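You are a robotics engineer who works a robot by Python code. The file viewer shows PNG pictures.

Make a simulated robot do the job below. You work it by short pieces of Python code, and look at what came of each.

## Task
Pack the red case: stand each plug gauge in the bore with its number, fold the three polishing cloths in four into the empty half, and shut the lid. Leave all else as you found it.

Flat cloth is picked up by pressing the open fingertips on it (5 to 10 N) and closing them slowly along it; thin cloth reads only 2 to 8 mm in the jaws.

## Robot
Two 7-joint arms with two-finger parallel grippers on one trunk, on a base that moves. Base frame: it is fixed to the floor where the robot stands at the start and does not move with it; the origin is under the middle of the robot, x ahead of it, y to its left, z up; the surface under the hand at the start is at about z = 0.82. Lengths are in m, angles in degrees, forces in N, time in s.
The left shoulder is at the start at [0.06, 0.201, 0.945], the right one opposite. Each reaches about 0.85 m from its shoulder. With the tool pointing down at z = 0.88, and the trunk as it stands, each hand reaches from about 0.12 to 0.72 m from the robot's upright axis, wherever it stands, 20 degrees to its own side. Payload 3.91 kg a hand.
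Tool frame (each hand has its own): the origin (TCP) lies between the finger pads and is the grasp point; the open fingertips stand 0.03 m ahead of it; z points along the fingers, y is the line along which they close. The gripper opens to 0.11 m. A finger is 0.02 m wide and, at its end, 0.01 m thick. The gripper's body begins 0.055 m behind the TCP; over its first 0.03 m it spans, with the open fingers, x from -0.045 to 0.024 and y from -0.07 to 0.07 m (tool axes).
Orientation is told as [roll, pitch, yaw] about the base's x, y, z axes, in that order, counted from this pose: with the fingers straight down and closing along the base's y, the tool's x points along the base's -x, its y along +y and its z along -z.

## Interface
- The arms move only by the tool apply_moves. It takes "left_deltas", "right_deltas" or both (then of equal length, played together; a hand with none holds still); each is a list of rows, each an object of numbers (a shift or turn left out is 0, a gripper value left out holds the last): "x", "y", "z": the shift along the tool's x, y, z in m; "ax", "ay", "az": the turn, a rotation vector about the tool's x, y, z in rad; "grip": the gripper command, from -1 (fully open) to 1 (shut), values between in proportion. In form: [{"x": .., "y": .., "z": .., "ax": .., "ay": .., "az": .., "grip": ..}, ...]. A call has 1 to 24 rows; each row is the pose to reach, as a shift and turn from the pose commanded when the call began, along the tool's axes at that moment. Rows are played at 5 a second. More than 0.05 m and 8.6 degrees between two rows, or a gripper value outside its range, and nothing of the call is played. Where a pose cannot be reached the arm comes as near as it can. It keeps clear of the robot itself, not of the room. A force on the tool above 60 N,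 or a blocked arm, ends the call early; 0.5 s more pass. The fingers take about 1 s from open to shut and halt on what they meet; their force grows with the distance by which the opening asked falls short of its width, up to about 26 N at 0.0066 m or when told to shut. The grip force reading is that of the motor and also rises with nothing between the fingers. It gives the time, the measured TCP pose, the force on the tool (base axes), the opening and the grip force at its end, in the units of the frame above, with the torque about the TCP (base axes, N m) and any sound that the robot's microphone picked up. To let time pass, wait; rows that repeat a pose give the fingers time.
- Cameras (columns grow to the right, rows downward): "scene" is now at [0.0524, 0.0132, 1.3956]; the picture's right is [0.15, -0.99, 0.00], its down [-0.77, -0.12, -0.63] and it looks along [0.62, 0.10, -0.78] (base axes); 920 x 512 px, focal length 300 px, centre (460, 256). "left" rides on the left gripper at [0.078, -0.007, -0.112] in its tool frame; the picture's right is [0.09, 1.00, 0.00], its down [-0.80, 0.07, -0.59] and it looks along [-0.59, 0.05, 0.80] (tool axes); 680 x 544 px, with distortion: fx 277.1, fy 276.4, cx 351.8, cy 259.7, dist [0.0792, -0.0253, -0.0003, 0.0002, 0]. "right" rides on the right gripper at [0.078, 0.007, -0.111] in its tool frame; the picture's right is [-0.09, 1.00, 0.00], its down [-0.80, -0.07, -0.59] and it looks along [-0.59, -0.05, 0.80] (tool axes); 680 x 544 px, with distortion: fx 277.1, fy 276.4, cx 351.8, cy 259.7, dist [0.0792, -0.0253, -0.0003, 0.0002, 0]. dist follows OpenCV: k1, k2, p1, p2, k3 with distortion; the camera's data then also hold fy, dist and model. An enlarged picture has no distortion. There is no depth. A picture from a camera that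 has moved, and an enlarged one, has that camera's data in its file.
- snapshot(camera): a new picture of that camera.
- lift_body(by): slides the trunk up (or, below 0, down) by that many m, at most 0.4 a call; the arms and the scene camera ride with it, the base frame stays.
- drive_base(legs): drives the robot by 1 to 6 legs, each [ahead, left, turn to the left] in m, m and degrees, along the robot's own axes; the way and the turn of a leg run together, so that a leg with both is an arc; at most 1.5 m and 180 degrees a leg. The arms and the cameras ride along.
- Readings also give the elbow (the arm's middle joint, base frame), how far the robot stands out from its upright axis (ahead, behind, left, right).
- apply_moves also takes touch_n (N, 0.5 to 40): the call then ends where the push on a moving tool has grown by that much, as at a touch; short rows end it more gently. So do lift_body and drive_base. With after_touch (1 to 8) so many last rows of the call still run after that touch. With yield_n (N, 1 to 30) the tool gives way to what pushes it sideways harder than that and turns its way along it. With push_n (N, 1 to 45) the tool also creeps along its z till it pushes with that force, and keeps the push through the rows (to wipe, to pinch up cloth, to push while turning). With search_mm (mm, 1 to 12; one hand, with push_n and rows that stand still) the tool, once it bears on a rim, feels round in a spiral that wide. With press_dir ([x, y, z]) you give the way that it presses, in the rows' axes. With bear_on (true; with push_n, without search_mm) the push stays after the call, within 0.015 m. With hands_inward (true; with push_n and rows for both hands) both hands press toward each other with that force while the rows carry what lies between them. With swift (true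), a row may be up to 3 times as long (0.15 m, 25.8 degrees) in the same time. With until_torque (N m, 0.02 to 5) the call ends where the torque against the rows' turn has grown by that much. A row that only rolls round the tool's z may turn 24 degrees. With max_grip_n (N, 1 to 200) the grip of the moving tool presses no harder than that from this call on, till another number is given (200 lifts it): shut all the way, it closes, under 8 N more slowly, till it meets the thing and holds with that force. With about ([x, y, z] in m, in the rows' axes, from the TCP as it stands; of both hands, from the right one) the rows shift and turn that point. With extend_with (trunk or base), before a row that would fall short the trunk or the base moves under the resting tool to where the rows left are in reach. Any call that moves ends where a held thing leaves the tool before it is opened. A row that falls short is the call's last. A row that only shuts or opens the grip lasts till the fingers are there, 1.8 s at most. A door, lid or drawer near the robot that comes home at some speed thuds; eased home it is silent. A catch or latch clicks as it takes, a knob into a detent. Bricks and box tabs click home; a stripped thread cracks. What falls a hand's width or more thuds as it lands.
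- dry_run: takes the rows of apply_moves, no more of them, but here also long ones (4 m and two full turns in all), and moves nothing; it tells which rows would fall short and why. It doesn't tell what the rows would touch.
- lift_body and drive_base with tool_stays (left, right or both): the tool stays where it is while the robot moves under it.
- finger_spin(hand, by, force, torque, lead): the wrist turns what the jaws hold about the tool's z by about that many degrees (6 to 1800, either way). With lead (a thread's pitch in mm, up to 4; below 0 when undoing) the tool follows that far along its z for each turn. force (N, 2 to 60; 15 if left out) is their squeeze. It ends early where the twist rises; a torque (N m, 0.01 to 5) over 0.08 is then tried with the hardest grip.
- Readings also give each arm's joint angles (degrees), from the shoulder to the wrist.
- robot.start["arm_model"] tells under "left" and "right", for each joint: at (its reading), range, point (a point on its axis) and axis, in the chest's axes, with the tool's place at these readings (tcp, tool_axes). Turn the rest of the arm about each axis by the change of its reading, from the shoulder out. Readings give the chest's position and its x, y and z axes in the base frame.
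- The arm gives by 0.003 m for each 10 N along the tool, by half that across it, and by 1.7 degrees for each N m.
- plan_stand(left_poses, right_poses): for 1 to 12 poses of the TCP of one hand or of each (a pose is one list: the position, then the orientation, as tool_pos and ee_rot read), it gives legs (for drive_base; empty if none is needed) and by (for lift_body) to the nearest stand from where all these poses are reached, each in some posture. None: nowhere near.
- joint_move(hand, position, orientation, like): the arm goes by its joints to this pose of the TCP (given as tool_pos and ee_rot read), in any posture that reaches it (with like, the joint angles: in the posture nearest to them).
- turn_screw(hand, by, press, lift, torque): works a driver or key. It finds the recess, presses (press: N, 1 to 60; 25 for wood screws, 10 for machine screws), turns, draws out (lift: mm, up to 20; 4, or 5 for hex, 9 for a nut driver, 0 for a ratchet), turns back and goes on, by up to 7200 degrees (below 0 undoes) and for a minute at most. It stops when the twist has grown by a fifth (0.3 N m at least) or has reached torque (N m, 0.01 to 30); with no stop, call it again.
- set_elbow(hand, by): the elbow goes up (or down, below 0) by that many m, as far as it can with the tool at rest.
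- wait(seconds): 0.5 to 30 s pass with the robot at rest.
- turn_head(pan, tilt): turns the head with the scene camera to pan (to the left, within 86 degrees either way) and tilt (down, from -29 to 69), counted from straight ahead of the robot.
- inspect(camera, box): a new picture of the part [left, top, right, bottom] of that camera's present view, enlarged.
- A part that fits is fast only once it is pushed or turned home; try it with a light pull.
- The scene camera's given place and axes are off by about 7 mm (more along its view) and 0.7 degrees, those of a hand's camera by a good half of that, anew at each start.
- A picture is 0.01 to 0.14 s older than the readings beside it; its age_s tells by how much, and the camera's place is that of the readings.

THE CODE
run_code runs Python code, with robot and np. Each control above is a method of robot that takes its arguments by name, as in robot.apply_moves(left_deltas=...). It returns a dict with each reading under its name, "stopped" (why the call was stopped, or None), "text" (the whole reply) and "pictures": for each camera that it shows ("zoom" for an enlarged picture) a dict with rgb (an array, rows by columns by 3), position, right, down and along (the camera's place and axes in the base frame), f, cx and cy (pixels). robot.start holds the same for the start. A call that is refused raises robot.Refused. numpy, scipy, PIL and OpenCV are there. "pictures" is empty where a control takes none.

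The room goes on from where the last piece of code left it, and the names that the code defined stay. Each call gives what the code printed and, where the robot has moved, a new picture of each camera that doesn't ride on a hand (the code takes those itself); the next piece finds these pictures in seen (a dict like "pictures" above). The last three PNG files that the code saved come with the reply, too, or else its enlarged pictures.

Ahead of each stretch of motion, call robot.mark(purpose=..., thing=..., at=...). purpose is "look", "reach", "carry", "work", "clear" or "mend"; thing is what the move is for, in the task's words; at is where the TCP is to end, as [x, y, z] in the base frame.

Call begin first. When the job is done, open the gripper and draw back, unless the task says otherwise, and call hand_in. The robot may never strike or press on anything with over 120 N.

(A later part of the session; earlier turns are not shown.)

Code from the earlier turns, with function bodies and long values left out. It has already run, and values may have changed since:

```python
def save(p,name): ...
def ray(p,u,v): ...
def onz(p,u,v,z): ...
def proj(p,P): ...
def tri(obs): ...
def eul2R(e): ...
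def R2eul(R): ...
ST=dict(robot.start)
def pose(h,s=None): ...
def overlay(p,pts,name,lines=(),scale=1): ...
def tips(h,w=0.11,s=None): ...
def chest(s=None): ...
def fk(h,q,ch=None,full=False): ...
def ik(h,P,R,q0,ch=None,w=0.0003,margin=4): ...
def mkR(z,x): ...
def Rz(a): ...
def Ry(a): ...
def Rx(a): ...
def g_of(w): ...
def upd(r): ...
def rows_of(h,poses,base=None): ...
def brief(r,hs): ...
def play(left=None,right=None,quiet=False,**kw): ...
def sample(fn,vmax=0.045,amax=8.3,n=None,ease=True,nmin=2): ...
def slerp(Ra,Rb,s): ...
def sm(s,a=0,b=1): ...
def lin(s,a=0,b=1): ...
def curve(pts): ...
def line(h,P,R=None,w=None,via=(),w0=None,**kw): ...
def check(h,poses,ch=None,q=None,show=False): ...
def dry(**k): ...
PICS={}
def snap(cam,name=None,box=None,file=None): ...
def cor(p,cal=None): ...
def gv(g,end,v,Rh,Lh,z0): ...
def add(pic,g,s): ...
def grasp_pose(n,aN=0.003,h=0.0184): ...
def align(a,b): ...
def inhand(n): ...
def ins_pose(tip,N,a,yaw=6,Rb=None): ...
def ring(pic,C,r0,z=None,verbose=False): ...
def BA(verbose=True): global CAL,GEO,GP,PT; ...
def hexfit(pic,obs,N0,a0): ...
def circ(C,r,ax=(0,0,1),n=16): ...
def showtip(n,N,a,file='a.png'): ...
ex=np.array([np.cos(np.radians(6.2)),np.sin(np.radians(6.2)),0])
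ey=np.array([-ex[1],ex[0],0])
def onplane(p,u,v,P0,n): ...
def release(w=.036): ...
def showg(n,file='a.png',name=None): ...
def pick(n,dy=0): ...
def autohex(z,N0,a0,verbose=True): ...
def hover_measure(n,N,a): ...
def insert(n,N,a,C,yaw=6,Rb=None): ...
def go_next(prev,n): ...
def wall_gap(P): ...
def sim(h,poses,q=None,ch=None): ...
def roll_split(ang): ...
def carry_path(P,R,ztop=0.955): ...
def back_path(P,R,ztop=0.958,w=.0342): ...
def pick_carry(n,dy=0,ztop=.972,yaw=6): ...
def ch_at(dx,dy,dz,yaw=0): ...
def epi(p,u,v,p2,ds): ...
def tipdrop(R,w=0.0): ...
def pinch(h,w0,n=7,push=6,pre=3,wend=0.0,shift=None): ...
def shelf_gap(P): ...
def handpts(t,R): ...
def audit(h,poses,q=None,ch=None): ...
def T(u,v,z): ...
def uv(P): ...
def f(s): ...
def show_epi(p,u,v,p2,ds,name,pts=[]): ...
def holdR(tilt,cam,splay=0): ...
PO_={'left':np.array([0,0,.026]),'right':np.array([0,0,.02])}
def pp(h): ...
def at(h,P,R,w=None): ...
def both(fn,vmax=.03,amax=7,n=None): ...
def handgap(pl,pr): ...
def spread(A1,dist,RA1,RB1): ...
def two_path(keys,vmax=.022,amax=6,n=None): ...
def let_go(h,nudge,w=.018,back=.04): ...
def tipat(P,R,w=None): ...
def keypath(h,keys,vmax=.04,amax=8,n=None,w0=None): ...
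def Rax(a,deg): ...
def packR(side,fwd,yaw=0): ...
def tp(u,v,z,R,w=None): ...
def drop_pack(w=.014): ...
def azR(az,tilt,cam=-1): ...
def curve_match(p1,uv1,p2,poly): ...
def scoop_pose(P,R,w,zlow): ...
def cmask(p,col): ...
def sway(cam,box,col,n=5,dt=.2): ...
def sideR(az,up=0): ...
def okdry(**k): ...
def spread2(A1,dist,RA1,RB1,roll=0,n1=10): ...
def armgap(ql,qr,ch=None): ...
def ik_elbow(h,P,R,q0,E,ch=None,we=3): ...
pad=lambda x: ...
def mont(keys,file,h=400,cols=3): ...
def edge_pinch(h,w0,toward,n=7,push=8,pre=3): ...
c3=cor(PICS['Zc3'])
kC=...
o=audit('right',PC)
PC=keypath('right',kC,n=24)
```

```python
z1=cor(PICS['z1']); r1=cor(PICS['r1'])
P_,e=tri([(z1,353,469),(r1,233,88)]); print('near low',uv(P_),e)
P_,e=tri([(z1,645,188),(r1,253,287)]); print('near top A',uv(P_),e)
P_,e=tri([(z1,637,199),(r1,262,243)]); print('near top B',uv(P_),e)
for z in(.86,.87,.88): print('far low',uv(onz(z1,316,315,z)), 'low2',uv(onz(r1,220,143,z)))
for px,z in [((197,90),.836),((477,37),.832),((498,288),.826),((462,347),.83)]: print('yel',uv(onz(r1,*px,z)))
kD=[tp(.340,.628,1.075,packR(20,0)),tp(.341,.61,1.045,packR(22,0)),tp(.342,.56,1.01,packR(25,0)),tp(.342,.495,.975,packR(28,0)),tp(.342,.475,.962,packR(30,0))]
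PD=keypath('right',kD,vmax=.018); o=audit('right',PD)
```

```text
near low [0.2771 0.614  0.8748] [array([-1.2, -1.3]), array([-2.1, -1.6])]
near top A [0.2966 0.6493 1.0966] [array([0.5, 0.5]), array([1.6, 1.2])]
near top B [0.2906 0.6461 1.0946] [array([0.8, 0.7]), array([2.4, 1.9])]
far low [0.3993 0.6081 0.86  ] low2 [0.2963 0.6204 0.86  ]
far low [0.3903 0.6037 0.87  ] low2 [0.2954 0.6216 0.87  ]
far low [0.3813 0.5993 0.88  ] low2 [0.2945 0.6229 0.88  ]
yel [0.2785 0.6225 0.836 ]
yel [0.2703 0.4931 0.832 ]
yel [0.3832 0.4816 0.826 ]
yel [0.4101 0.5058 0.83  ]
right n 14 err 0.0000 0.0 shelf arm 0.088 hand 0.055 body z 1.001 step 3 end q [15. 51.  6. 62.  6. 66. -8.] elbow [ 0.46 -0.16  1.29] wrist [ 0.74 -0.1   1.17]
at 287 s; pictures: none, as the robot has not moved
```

```python
kD=[tp(.343,.637,1.085,packR(20,0)),tp(.343,.634,1.064,packR(21,0)),tp(.343,.612,1.045,packR(22,0)),tp(.343,.56,1.012,packR(24,0)),tp(.343,.51,.976,packR(26,0)),tp(.343,.490,.958,packR(26,0))]
PD=keypath('right',kD,vmax=.017); o=audit('right',PD)
robot.mark(purpose='work',thing='orange polishing cloth',at=[float(x) for x in PD[-1][0]])
if okdry(right=PD): r=play(right=PD)
snap('right','r0',file='r0.png'); snap('scene','z0',[545,210,685,320],file='z0.png'); snap('right','r1',[120,0,440,260],file='r1.png')
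```

```text
right n 15 err 0.0000 0.0 shelf arm 0.088 hand 0.060 body z 1.004 step 3 end q [14. 50.  5. 62.  3. 67. -7.] elbow [ 0.46 -0.15  1.29] wrist [ 0.74 -0.1   1.17]
t=290.7 stop=None
  right p=[0.728, -0.0078, 0.9858] e=[26.0, 0.2, 6.1] F=[-0.2, -0.4, -1.5] w=0.0036 gf=26.2 q=[14, 50, 6, 62, 2, 67, -6]
  right joints allow a turn about the tool's z of: [200.0, -190.0]
at 291 s; pictures: scene, r0.png, z0.png, r1.png
```

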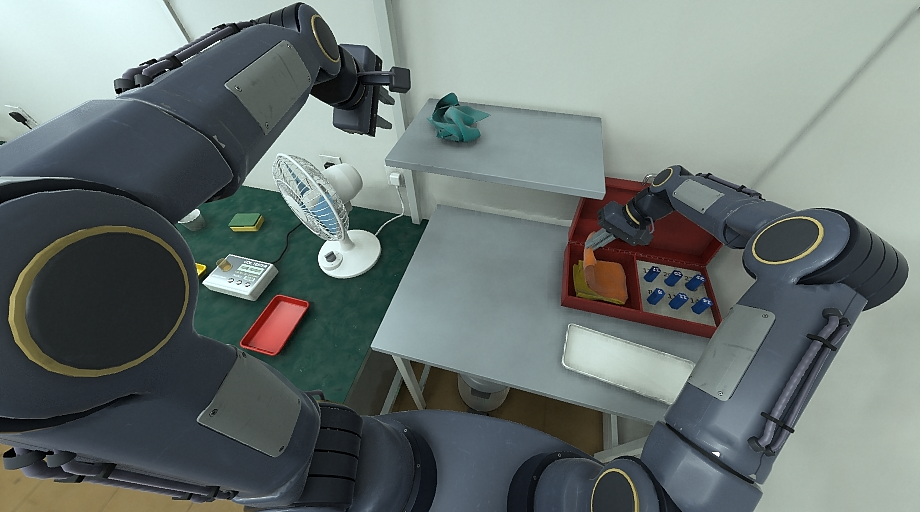

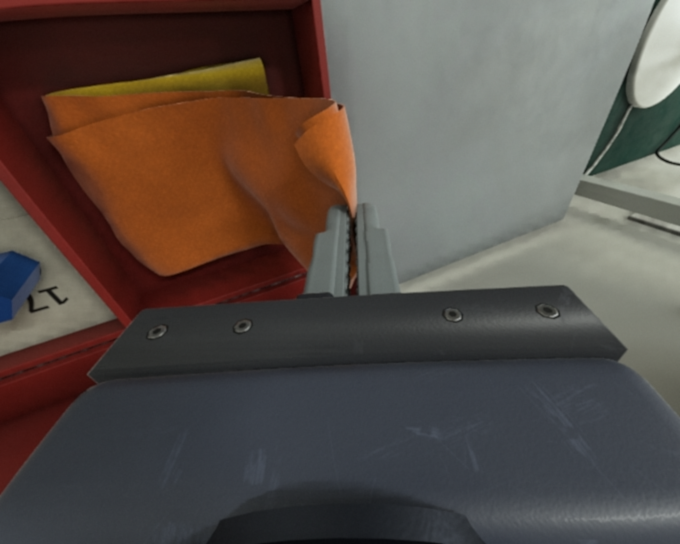

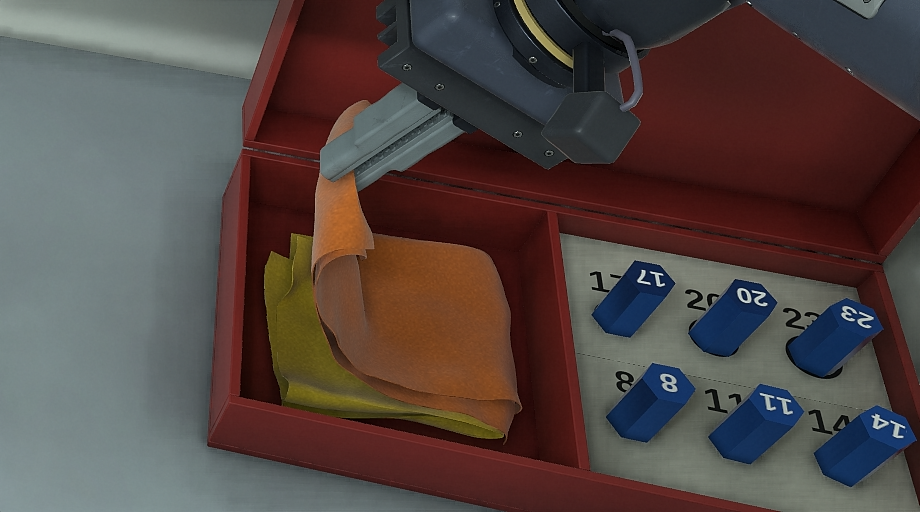

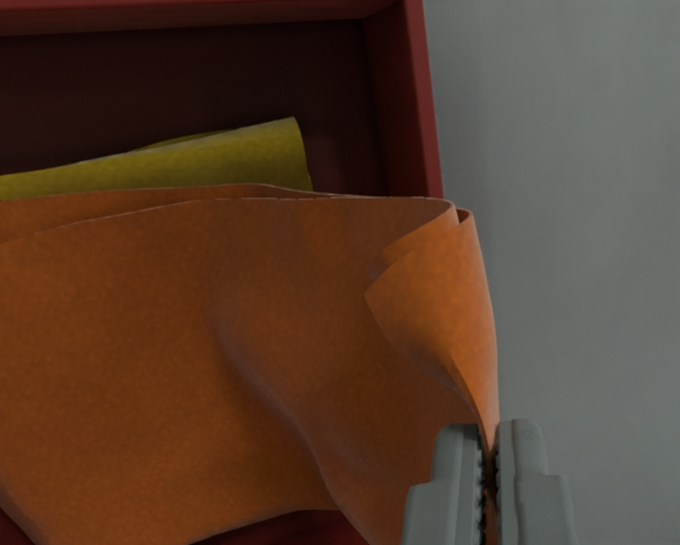

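```python
z0=cor(PICS['z0']); r0=cor(PICS['r0'])
for a,b in [((505,443),(42,98)),((521,410),(47,138)),((485,252),(165,276))]:
    P_,e=tri([(z0,*a),(r0,*b)]); print(uv(P_),e,uv(onz(r0,*b,.835)))
def gauge_clear(poses):
    m=1
    for p in poses:
        for q in [p[0]+p[1]@np.array(x) for x in [(a,b,c) for a in(-.045,0,.024) for b in(-.07,-.05,-.03,.03,.05,.07) for c in(-.055,-.085)]]:
            u_,v_,z_=uv(q); m=min(m,np.linalg.norm([max(.668-v_,0),max(z_-.893,0)]))
    return round(float(m),4)
kE=[tp(.344,.512,.94,packR(30,0)),tp(.345,.55,.912,packR(33,0)),tp(.345,.585,.884,packR(29,0)),tp(.345,.603,.866,packR(24,0)),tp(.345,.609,.855,packR(20,0))]
PE=keypath('right',kE,vmax=.015); o=audit('right',PE); print(gauge_clear(PE))
```

```text
[0.2795 0.6281 0.8253] [array([-0.4,  0. ]), array([-0.5, -0. ])] [0.2792 0.6249 0.835 ]
[0.2995 0.6352 0.8336] [array([-0.6,  0. ]), array([-0.7,  0. ])] [0.2994 0.6343 0.835 ]
[0.4119 0.6198 0.8402] [array([-0. ,  0.1]), array([-0., -0.])] [0.4149 0.6213 0.835 ]
right n 12 err 0.0000 0.0 shelf arm 0.098 hand 0.069 body z 0.911 step 2 end q [ 25.  60.   3.  53.  -2.  65. -17.] elbow [ 0.48 -0.19  1.23] wrist [ 0.75 -0.19  1.08]
0.0179
at 291 s; pictures: none, as the robot has not moved
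```

```python
kE=[tp(.344,.512,.94,packR(30,0)),tp(.345,.55,.912,packR(33,0)),tp(.346,.585,.885,packR(29,0)),tp(.346,.603,.868,packR(24,0)),tp(.346,.609,.857,packR(20,0))]
PE=keypath('right',kE,vmax=.015)
robot.mark(purpose='work',thing='orange polishing cloth',at=[float(x) for x in PE[-1][0]])
if okdry(right=PE): r=play(right=PE)
snap('right','r0',file='r0.png'); snap('scene','z0',[555,230,675,320],file='z0.png')
```

```text
t=294.3 stop=None
  right p=[0.7431, -0.1225, 0.8847] e=[20.2, -0.2, 6.3] F=[-0.4, 0.3, -0.8] w=0.0036 gf=26.0 q=[24, 60, 3, 54, -2, 64, -17]
  right joints allow a turn about the tool's z of: [210.0, -170.0]
at 294 s; pictures: scene, r0.png, z0.png
```

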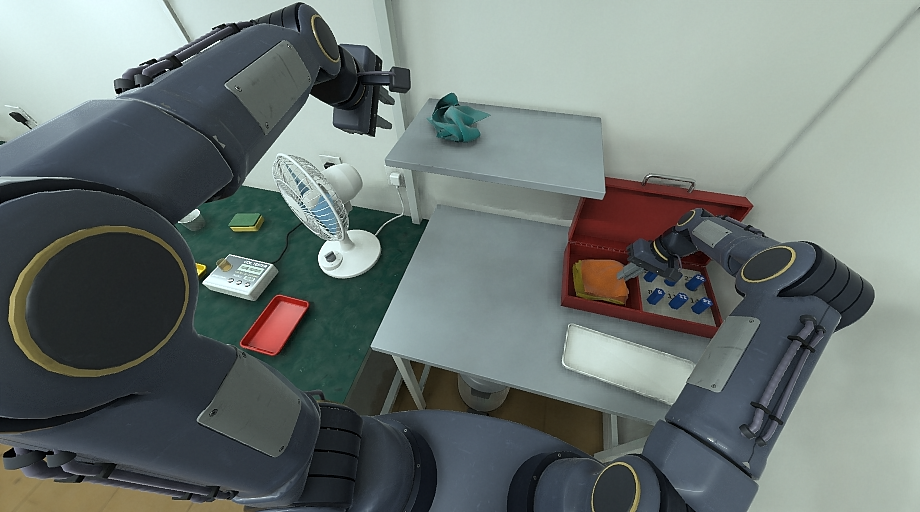

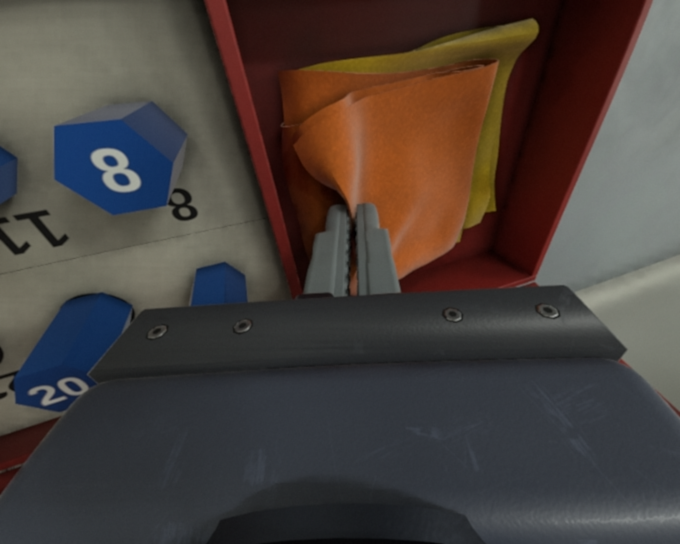

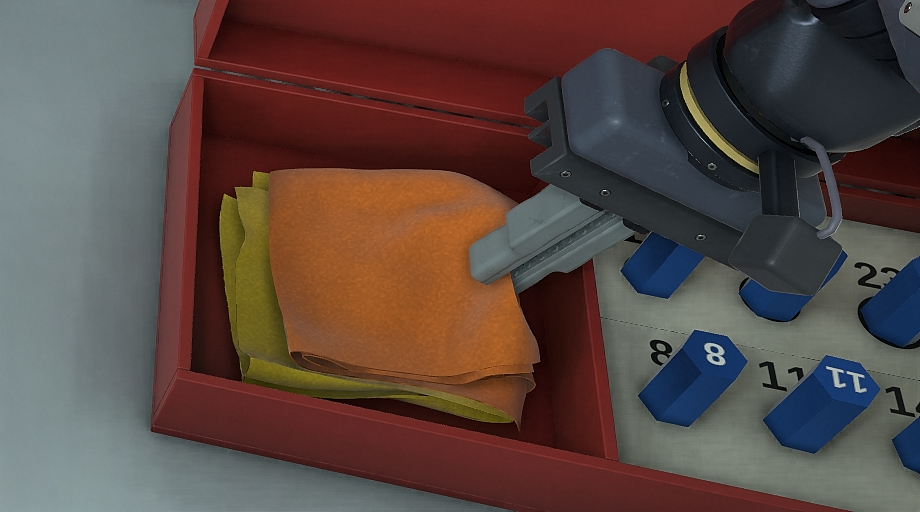

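```python
t,R=pose('right'); s=-ex*.004-ey*.001; w=.014; up=-R[:,2]
rows=[(t+s-[0,0,.002],R,0.0),(t+s-[0,0,.001],R,w),(t+s,R,w),(t+s+up*.008,R,w),(t+s+up*.022-ey*.003,R,w),(t+s+up*.042-ey*.006,R,w),(t+s+up*.066-ey*.004-ex*.01,R,w),(t+s+up*.085-ex*.03+[0,0,.005],R,w)]
print(gauge_clear(rows))
robot.mark(purpose='clear',thing='orange polishing cloth',at=[float(x) for x in rows[-1][0]])
r=play(right=rows)
snap('right','r0',file='r0.png'); snap('scene','z0',[555,230,675,320],file='z0.png'); snap('left','lt2',[215,0,400,140],file='l1.png')
```

```text
0.0171
t=296.8 stop=None
  right p=[0.7122, -0.1561, 0.9696] e=[20.2, -0.3, 6.2] F=[0.1, 0.1, -1.6] w=0.0136 gf=0.0 q=[26, 47, 3, 62, -1, 70, -18]
  right joints allow a turn about the tool's z of: [210.0, -170.0]
at 297 s; pictures: scene, r0.png, z0.png, l1.png
```

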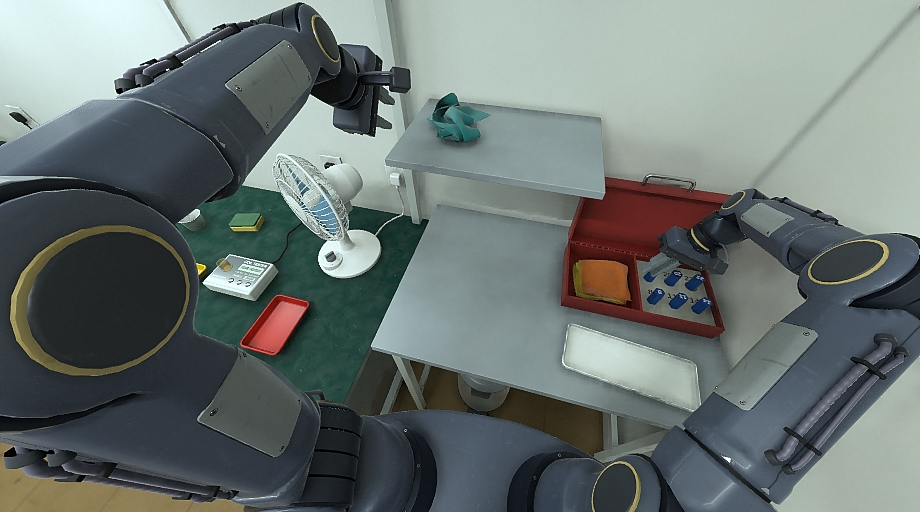

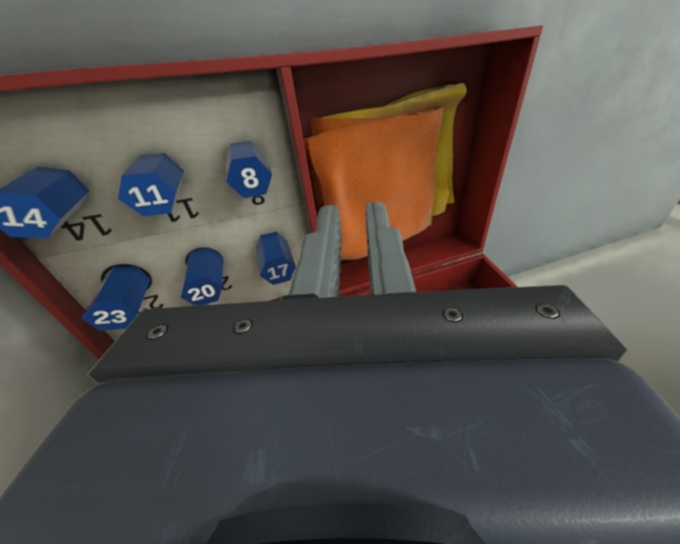

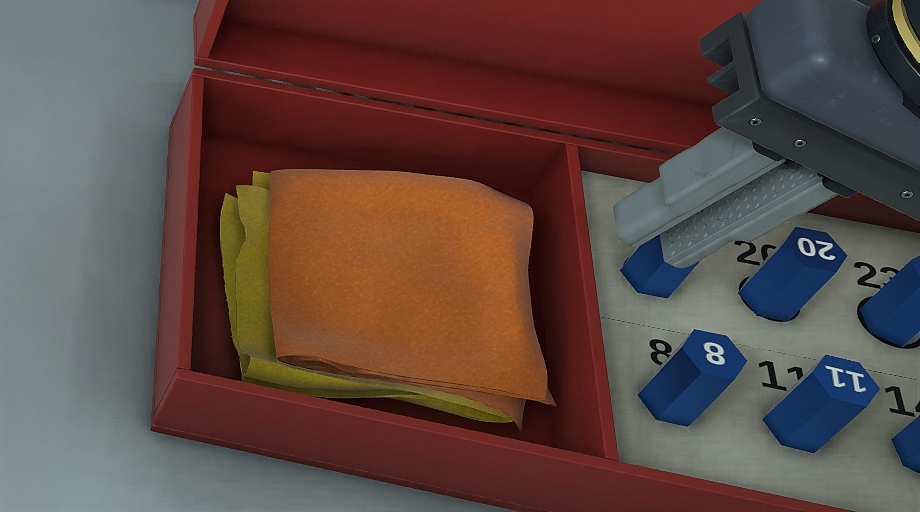

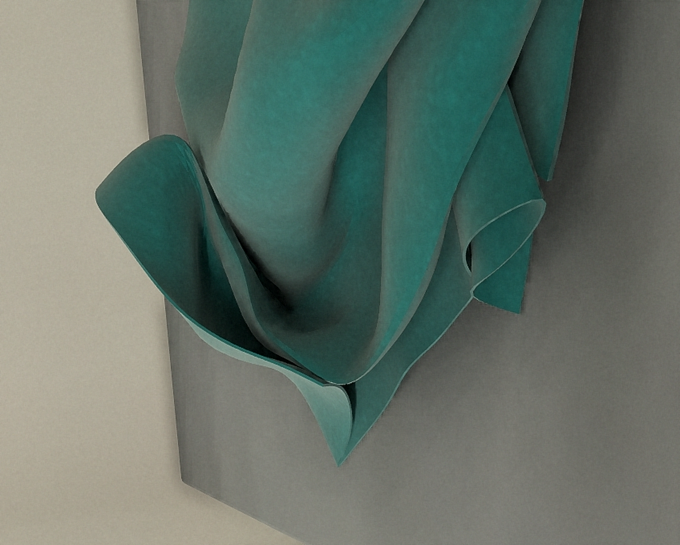

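```python
for k in ['R10','R11','zrh1','zrh2','zrh3','Rh2','zrh4','zlh1','zlh2','zlh3','Lh2','zlo7']:
    t,R=PICS[k]['hand']; print(k,np.round(t,3),'z',np.round(R[:,2],2),'x',np.round(R[:,0],2))
mont(['Zh1','Zh1b','zrh1','Zh2','Rh2','zrh2','Zh3','zrh3','zrh4'],'cmp.png',h=330)
zt=cor(PICS['zt'])
for nm,px,z in [('R',(699,228),1.191),('e1',(600,190),1.192),('e2',(600,277),1.191),('e2b',(545,305),1.191),('L',(208,253),1.191),('F',(283,396),1.191)]: print(nm,np.round(onz(zt,*px,z),4))
lt=cor(PICS['lt2'])
for a,b in [((208,253),(339,466)),((283,396),(521,314)),((349,408),(551,180))]:
    P_,e=tri([(zt,*a),(lt,*b)]); print(np.round(P_,4),e)
```

```text
R10 [0.44  0.06  1.001] z [0.25 0.97 0.  ] x [ 0. -0.  1.]
R11 [0.44  0.06  1.001] z [0.25 0.97 0.  ] x [ 0. -0.  1.]
zrh1 [0.44  0.06  1.001] z [0.25 0.97 0.  ] x [ 0. -0.  1.]
zrh2 [0.45  0.071 1.06 ] z [ 0.25  0.97 -0.  ] x [0. 0. 1.]
zrh3 [0.486 0.238 1.039] z [-0.46  0.88  0.14] x [ 0.06 -0.12  0.99]
Rh2 [0.45  0.071 1.06 ] z [ 0.25  0.97 -0.  ] x [0. 0. 1.]
zrh4 [0.472 0.272 1.043] z [-0.46  0.88  0.14] x [ 0.06 -0.12  0.99]
zlh1 [0.47  0.273 1.249] z [ 0.57 -0.59 -0.58] x [-0.41  0.41 -0.82]
zlh2 [0.451 0.31  1.268] z [ 0.62  0.06 -0.78] x [ 0.1 -1.  -0. ]
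zlh3 [0.451 0.311 1.268] z [ 0.62  0.07 -0.79] x [0.03 0.99 0.11]
Lh2 [0.452 0.31  1.268] z [ 0.62  0.07 -0.79] x [0.03 0.99 0.11]
zlo7 [0.73  0.213 1.226] z [ 0.77 -0.   -0.64] x [ 0.01 -1.    0.01]
R [0.8571 0.3294 1.191 ]
e1 [0.8686 0.3676 1.192 ]
e2 [0.8154 0.3494 1.191 ]
e2b [0.7927 0.36   1.191 ]
L [0.786  0.4735 1.191 ]
F [0.7147 0.4156 1.191 ]
[0.7866 0.4729 1.1917] [array([ 2.4, -2.8]), array([2.9, 2.5])]
[0.7162 0.4156 1.1909] [array([ 2.4, -2.2]), array([2.6, 3.2])]
[0.7031 0.3881 1.1997] [array([ 2.6, -2.8]), array([3.6, 4. ])]
at 297 s; pictures: cmp.png
```

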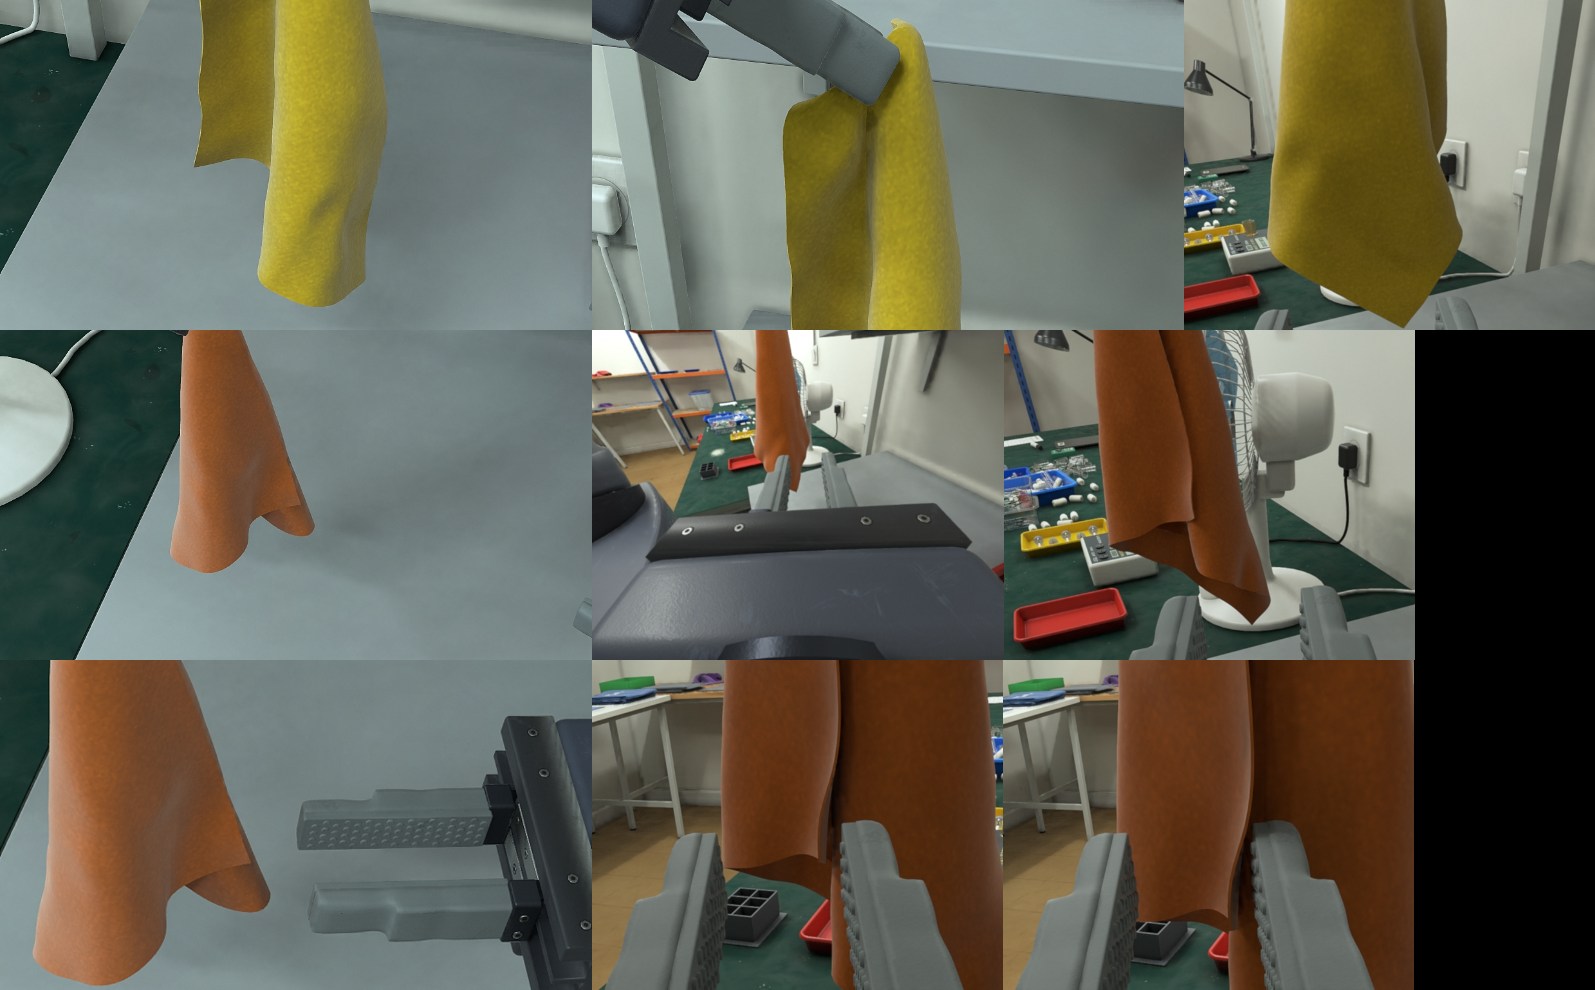

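```python
CR=np.array([.8571,.3294,1.189]); bis=np.array([np.cos(np.radians(110)),np.sin(np.radians(110)),0])
RT=azR(20,48,-1); print(np.round(RT,2))
w0=.046
def low_at(P,R,w):
    """pose with the lowest fingertip corners' midpoint at P"""
    x=.0095*np.sign(-R[2,0]); return (np.array(P)-R@[x,0,.03],R,w)
Pp=low_at(CR+bis*(.035-w0/2)+[0,0,.006],RT,w0); print(Pp[0])
pre=(Pp[0]-RT[:,2]*.02+[0,0,.008],RT,w0)
kL=[(np.array([.66,.39,1.325]),slerp(pose('left')[1],RT,.55),.04),(np.array([.745,.325,1.295]),RT,w0),pre]
kR=[(T(.26,.62,1.01),slerp(pose('right')[1],sideR(75),.3),.02),(T(.14,.52,1.05),slerp(pose('right')[1],sideR(75),.75),.028),(np.array([.45,.05,1.06]),sideR(75),.028)]
PL=keypath('left',kL,vmax=.03); PR=keypath('right',kR,vmax=.035); n=max(len(PL),len(PR)); PL=keypath('left',kL,n=n); PR=keypath('right',kR,n=n)
oL=audit('left',PL); oR=audit('right',PR); audit('left',PL+[Pp,(Pp[0]-[0,0,.008],RT)])
print([round(float(armgap(a[0],b[0])),2) for a,b in zip(oL,oR)],min(wall_gap(x[3][3]) for x in oR))
for a in oR[::2]: print(np.round(a[0]),np.round(a[3][3],2),np.round(a[3][5],2))
for a in oL[::3]: print('L',np.round(a[0]),np.round(a[3][3],2),np.round(a[3][5],2))
print(okdry(left=PL+[Pp,(Pp[0]-[0,0,.008],RT)],right=PR))
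```

```text
[[-0.63 -0.34  0.7 ]
 [-0.23  0.94  0.25]
 [-0.74  0.   -0.67]]
[0.838  0.3352 1.2221]
left n 17 err 0.0001 0.0 shelf arm 0.113 hand 0.031 body z 1.243 step 10 end q [-30.  66. -52.  18.  11.  61.  21.] elbow [0.38 0.27 1.29] wrist [0.68 0.28 1.38]
right n 17 err 0.0000 0.0 shelf arm 0.211 hand 0.153 body z 0.991 step 9 end q [ 42.  30.  11. 138.  80.  68.   4.] elbow [ 0.35 -0.25  1.35] wrist [ 0.4  -0.15  1.06]
left n 19 err 0.0001 0.0 shelf arm 0.085 hand 0.002 body z 1.213 step 10 end q [-28.  69. -51.  17.  11.  59.  22.] elbow [0.39 0.28 1.28] wrist [0.69 0.28 1.35]
[0.4, 0.4, 0.4, 0.4, 0.4, 0.4, 0.4, 0.4, 0.39, 0.39, 0.39, 0.38, 0.38, 0.38, 0.38, 0.38, 0.38] 0.1700049443005813
[ 26.  47.   3.  61.   1.  73. -16.] [ 0.44 -0.21  1.29] [ 0.72 -0.23  1.16]
[29. 46.  4. 60.  8. 81. -8.] [ 0.43 -0.22  1.29] [ 0.71 -0.25  1.17]
[32. 44.  5. 64. 15. 85. -0.] [ 0.42 -0.23  1.3 ] [ 0.7  -0.27  1.16]
[35. 41.  5. 73. 24. 86.  7.] [ 0.4  -0.24  1.31] [ 0.67 -0.28  1.15]
[38. 36.  6. 85. 32. 84. 12.] [ 0.38 -0.25  1.33] [ 0.62 -0.27  1.13]
[40. 32.  6. 98. 42. 81. 15.] [ 0.36 -0.25  1.34] [ 0.57 -0.26  1.11]
[ 42.  29.   7. 111.  53.  77.  15.] [ 0.34 -0.25  1.35] [ 0.51 -0.24  1.09]
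[ 43.  28.   8. 127.  66.  72.  12.] [ 0.34 -0.25  1.36] [ 0.44 -0.19  1.07]
[ 42.  30.  11. 138.  80.  68.   4.] [ 0.35 -0.25  1.35] [ 0.4  -0.15  1.06]
L [-73.  21. -82.  84.  16.  42.  67.] [0.13 0.32 1.45] [0.43 0.43 1.45]
L [-64.  27. -73.  76.  14.  46.  55.] [0.17 0.3  1.44] [0.47 0.4  1.46]
L [-58.  34. -66.  67.  12.  49.  43.] [0.21 0.29 1.43] [0.51 0.36 1.47]
L [-54.  41. -61.  58.   9.  52.  32.] [0.24 0.26 1.41] [0.55 0.31 1.46]
L [-49.  50. -57.  49.   7.  53.  21.] [0.29 0.25 1.39] [0.59 0.27 1.44]
L [-34.  64. -52.  25.  10.  58.  20.] [0.37 0.27 1.31] [0.67 0.28 1.39]
True
at 297 s; pictures: scene
```

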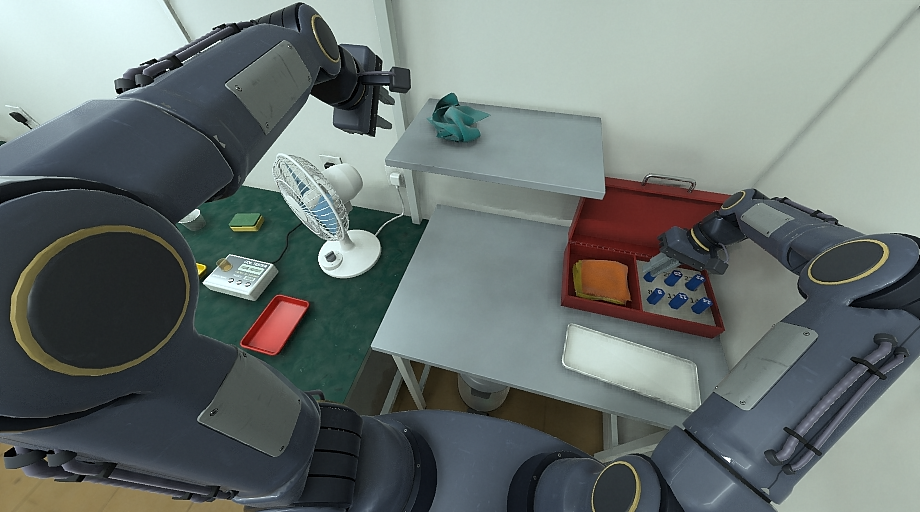

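```python
robot.mark(purpose='reach',thing='teal polishing cloth',at=[float(x) for x in PL[-1][0]])
r=play(left=PL,right=PR)
print(ST['left_elbow'],ST['right_elbow'],ST['chest position'])
snap('left','l0',file='l0.png'); snap('left','l1',[230,110,480,300],file='l1.png'); snap('scene','z0',[420,70,540,160],file='z0.png')
```

```text
t=300.7 stop=None
  left p=[0.824, 0.3286, 1.2458] e=[-0.3, -48.0, 20.1] F=[0.5, -0.4, 0.4] w=0.0456 gf=0.3 q=[-31, 66, -49, 19, 8, 61, 22]
  right p=[0.4498, 0.0492, 1.0598] e=[-44.1, 90.0, -149.3] F=[-1.6, 1.1, -3.2] w=0.0276 gf=0.2 q=[43, 30, 11, 139, 80, 68, 4]
  left joints allow a turn about the tool's z of: [200.0, -150.0] | right joints allow a turn about the tool's z of: [160.0, -180.0]
[0.378, 0.275, 1.298] [0.3431, -0.254, 1.351] [0.0832, 0.1084, 1.1133]
at 301 s; pictures: scene, l0.png, l1.png, z0.png
```

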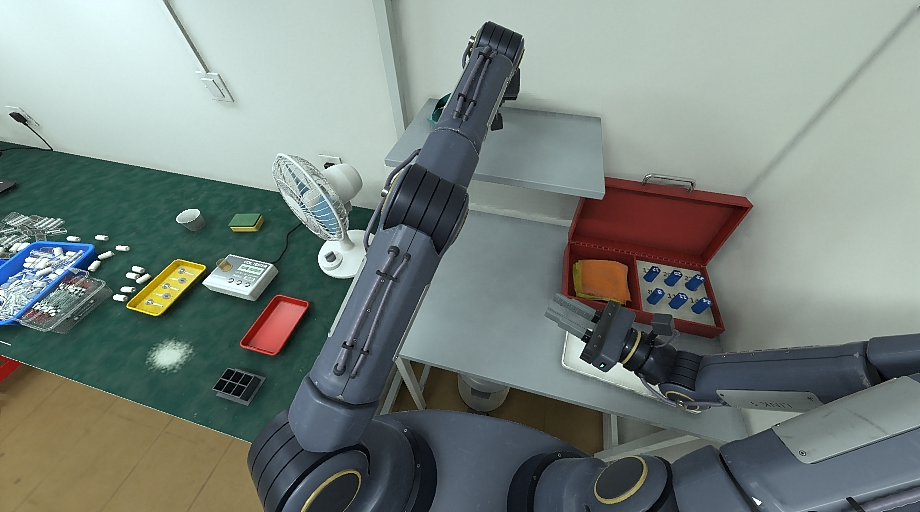

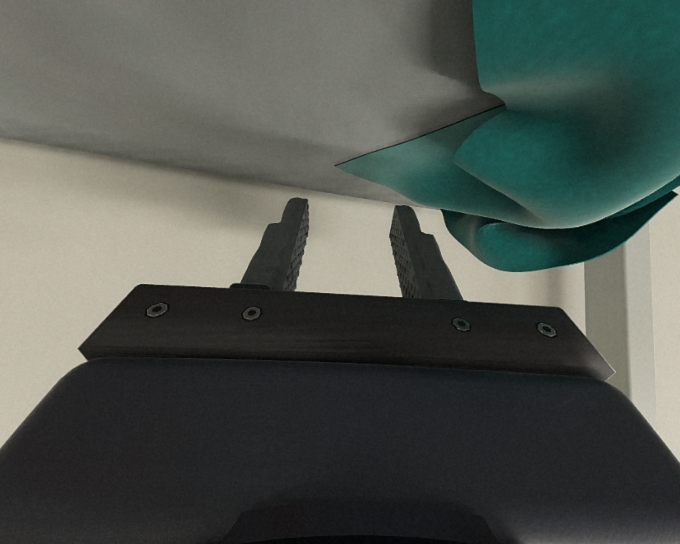

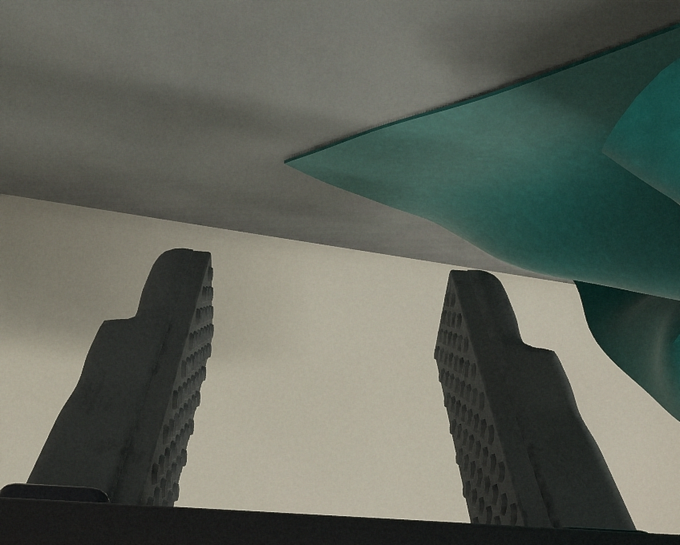

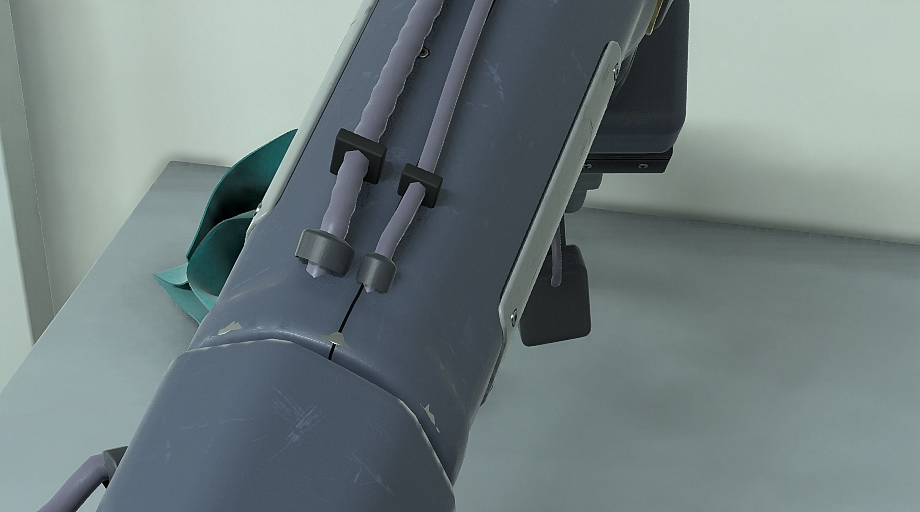

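```python
l1=cor(PICS['l1']); P_,e=tri([(zt,699,228),(l1,285,162)]); print(np.round(P_,4),e)
print([np.round(onz(l1,*px,1.191),4) for px in [(285,162),(400,122),(560,68),(400,206)]])
t,R=pose('left'); print('tips',[np.round(proj(l1,t+R@[.0095,s*.0228,.03])) for s in(-1,1)])
```

```text
[0.855  0.3284 1.1926] [array([ 1.4, -1.6]), array([ 2. , -2.1])]
[array([0.8597, 0.3295, 1.191 ]), array([0.8307, 0.3428, 1.191 ]), array([0.801 , 0.3569, 1.191 ]), array([0.8687, 0.3634, 1.191 ])]
tips [array([215., 254.]), array([447., 272.])]
at 301 s; pictures: none, as the robot has not moved
```

```python
CR=np.array([.856,.329,1.190]); Pp=low_at(CR+bis*(.034-w0/2)+[0,0,.006],RT,w0)
robot.mark(purpose='reach',thing='teal polishing cloth',at=[float(x) for x in Pp[0]])
r=play(left=line('left',Pp[0],RT,vmax=.015))
robot.mark(purpose='work',thing='teal polishing cloth',at=[float(x) for x in Pp[0]+bis*.022-[0,0,.006]])
if not r['stopped']: r=edge_pinch('left',w0,bis,n=6,push=7,pre=4)
snap('left','l0',file='l0.png'); snap('left','l1',[230,110,480,300],file='l1.png')
```

```text
t=301.6 stop=None
  left p=[0.8378, 0.334, 1.2231] e=[-0.1, -48.4, 20.0] F=[0.6, -0.6, 0.1] w=0.0456 gf=0.1 q=[-28, 68, -48, 17, 8, 59, 22]
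  left joints allow a turn about the tool's z of: [190.0, -150.0]
t=304.5 stop=None
  left p=[0.83, 0.3542, 1.2184] e=[0.4, -49.1, 19.6] F=[1.0, -1.6, 6.7] w=0.0017 gf=25.6 q=[-30, 64, -48, 27, 8, 52, 20]
  left joints allow a turn about the tool's z of: [200.0, -160.0]
at 304 s; pictures: scene, l0.png, l1.png
```

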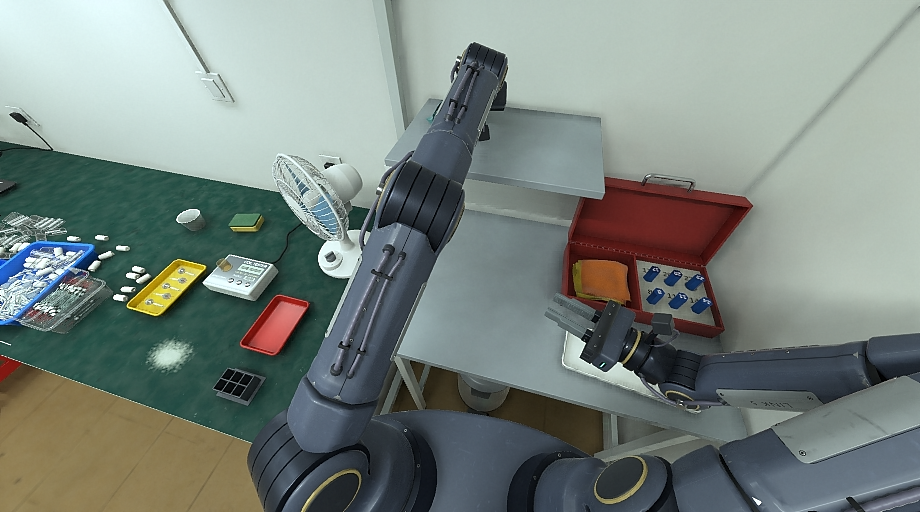

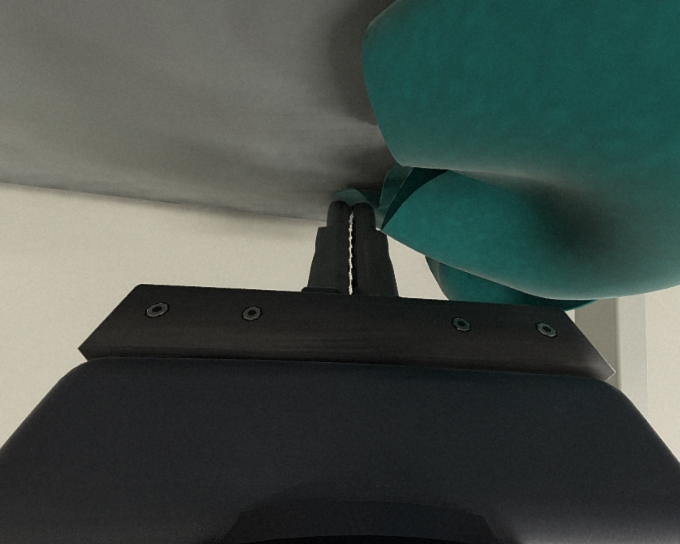

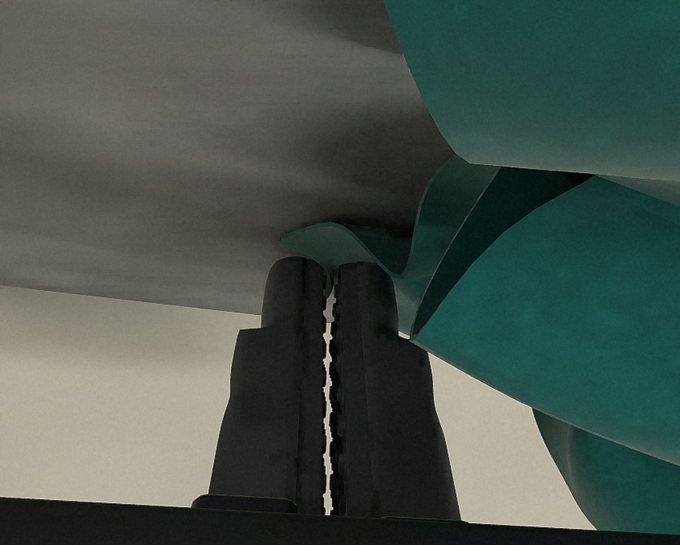

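```python
t,R=pose('left')
robot.mark(purpose='carry',thing='teal polishing cloth',at=[.465,.31,1.27])
P=keypath('left',[(t+[-.008,-.004,.018],RT),(t+[-.03,-.012,.05],RT)],vmax=.016); audit('left',P)
if okdry(left=P): r=play(left=P)
snap('left','l0',file='l0.png'); snap('left','l1',[270,110,440,250],file='l1.png')
```

```text
left n 5 err 0.0000 0.0 shelf arm 0.103 hand 0.015 body z 1.224 step 2 end q [-34.  60. -49.  28.   7.  58.  19.] elbow [0.35 0.27 1.33] wrist [0.66 0.29 1.41]
t=306.5 stop=None
  left p=[0.7999, 0.3458, 1.2638] e=[0.1, -47.1, 20.1] F=[0.8, -0.1, 0.2] w=0.0017 gf=26.0 q=[-34, 59, -48, 29, 6, 58, 19]
  left joints allow a turn about the tool's z of: [200.0, -160.0]
at 307 s; pictures: scene, l0.png, l1.png
```

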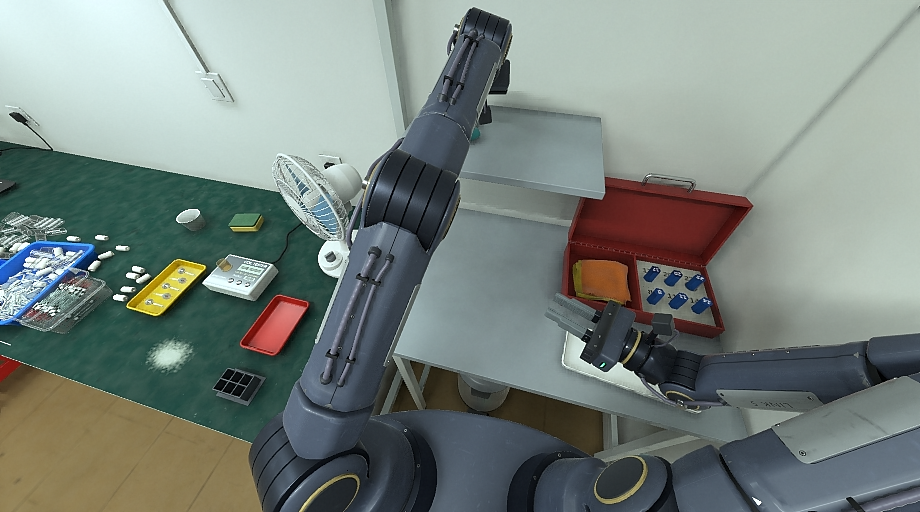

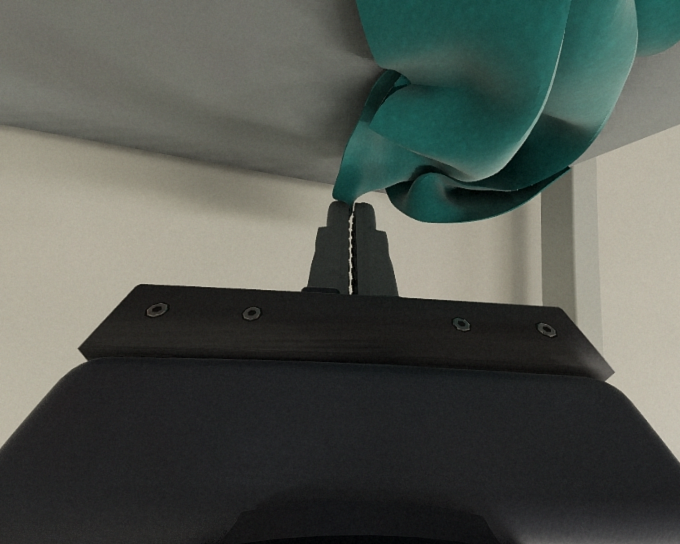

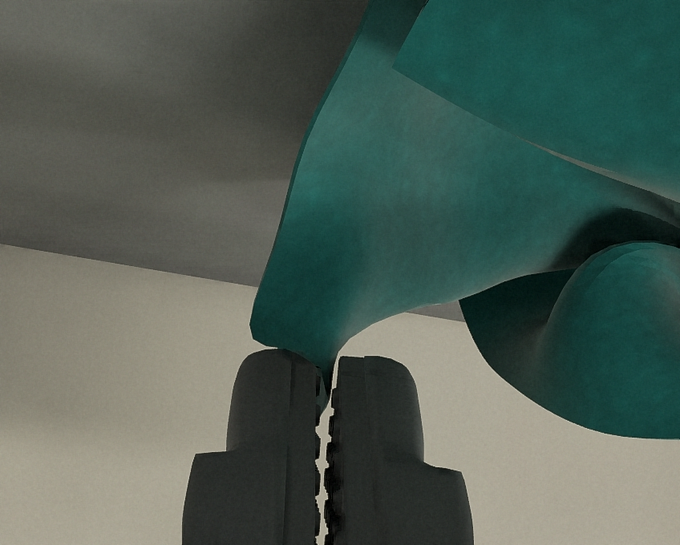

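```python
PO_['left']=np.array([.004,0,.025])
RH=holdR(40,-1); R0_=pose('left')[1]
kL=[at('left',[.765,.35,1.32],azR(18,52,-1)),at('left',[.68,.345,1.41],slerp(azR(15,58,-1),holdR(58,-1),.2)),at('left',[.59,.33,1.475],slerp(azR(15,60,-1),holdR(60,-1),.5)),at('left',[.515,.32,1.48],slerp(azR(12,52,-1),holdR(52,-1),.8)),at('left',[.468,.31,1.43],RH)]
PL=keypath('left',kL,vmax=.026); oL=audit('left',PL)
for a in oL[::3]: print('L',np.round(a[0]),np.round(a[3][3],2),np.round(a[3][5],2))
print(okdry(left=PL))
```

```text
left n 20 err 0.0001 0.0 shelf arm 0.156 hand 0.065 body z 1.276 step 8 end q [-113.   21.  -98.   68.   -4.   81.   97.] elbow [0.05 0.31 1.45] wrist [0.32 0.3  1.61]
L [-35.  58. -49.  31.   6.  58.  18.] [0.35 0.27 1.34] [0.65 0.29 1.41]
L [-44.  48. -51.  42.   3.  54.  16.] [0.29 0.27 1.39] [0.59 0.29 1.47]
L [-53.  39. -56.  49.   1.  54.  23.] [0.24 0.28 1.42] [0.53 0.3  1.51]
L [-65.  31. -63.  54.  -1.  56.  35.] [0.18 0.28 1.44] [0.47 0.3  1.56]
L [-80.  25. -72.  57.  -5.  61.  53.] [0.13 0.29 1.45] [0.41 0.3  1.6 ]
L [-97.  21. -84.  59.  -6.  71.  76.] [0.09 0.31 1.45] [0.35 0.3  1.62]
L [-111.   21.  -96.   66.   -4.   80.   95.] [0.06 0.31 1.45] [0.32 0.3  1.61]
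True
at 307 s; pictures: scene
```

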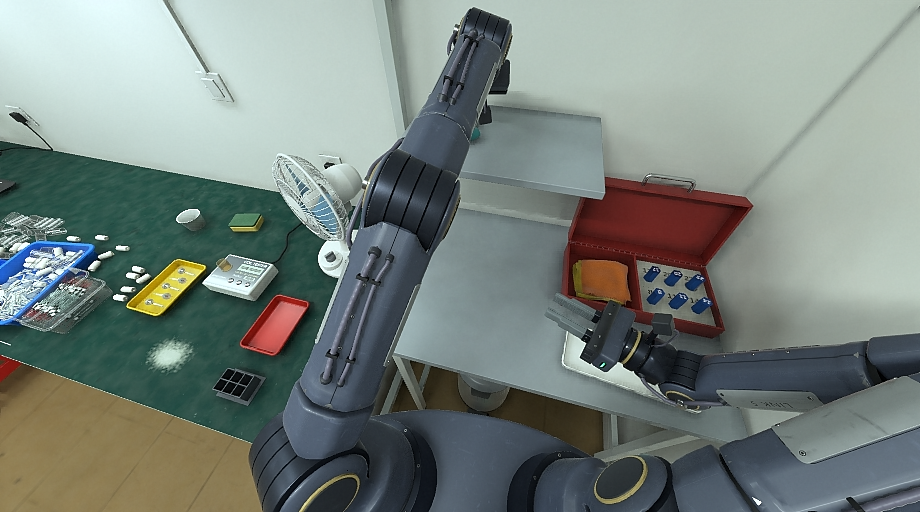

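```python
robot.mark(purpose='carry',thing='teal polishing cloth',at=[float(x) for x in PL[-1][0]])
r=play(left=PL); print(ST['left_elbow'])
snap('left','l0',file='l0.png'); snap('right','r0',file='r0.png')
```

```text
t=311.1 stop=None
  left p=[0.4505, 0.313, 1.4477] e=[-40.1, 0.0, 96.1] F=[0.5, -0.6, 0.1] w=0.0017 gf=25.4 q=[-115, 21, -99, 68, -5, 80, 98]
  left joints allow a turn about the tool's z of: [280.0, -110.0]
[0.048, 0.314, 1.448]
at 312 s; pictures: scene, l0.png, r0.png
```

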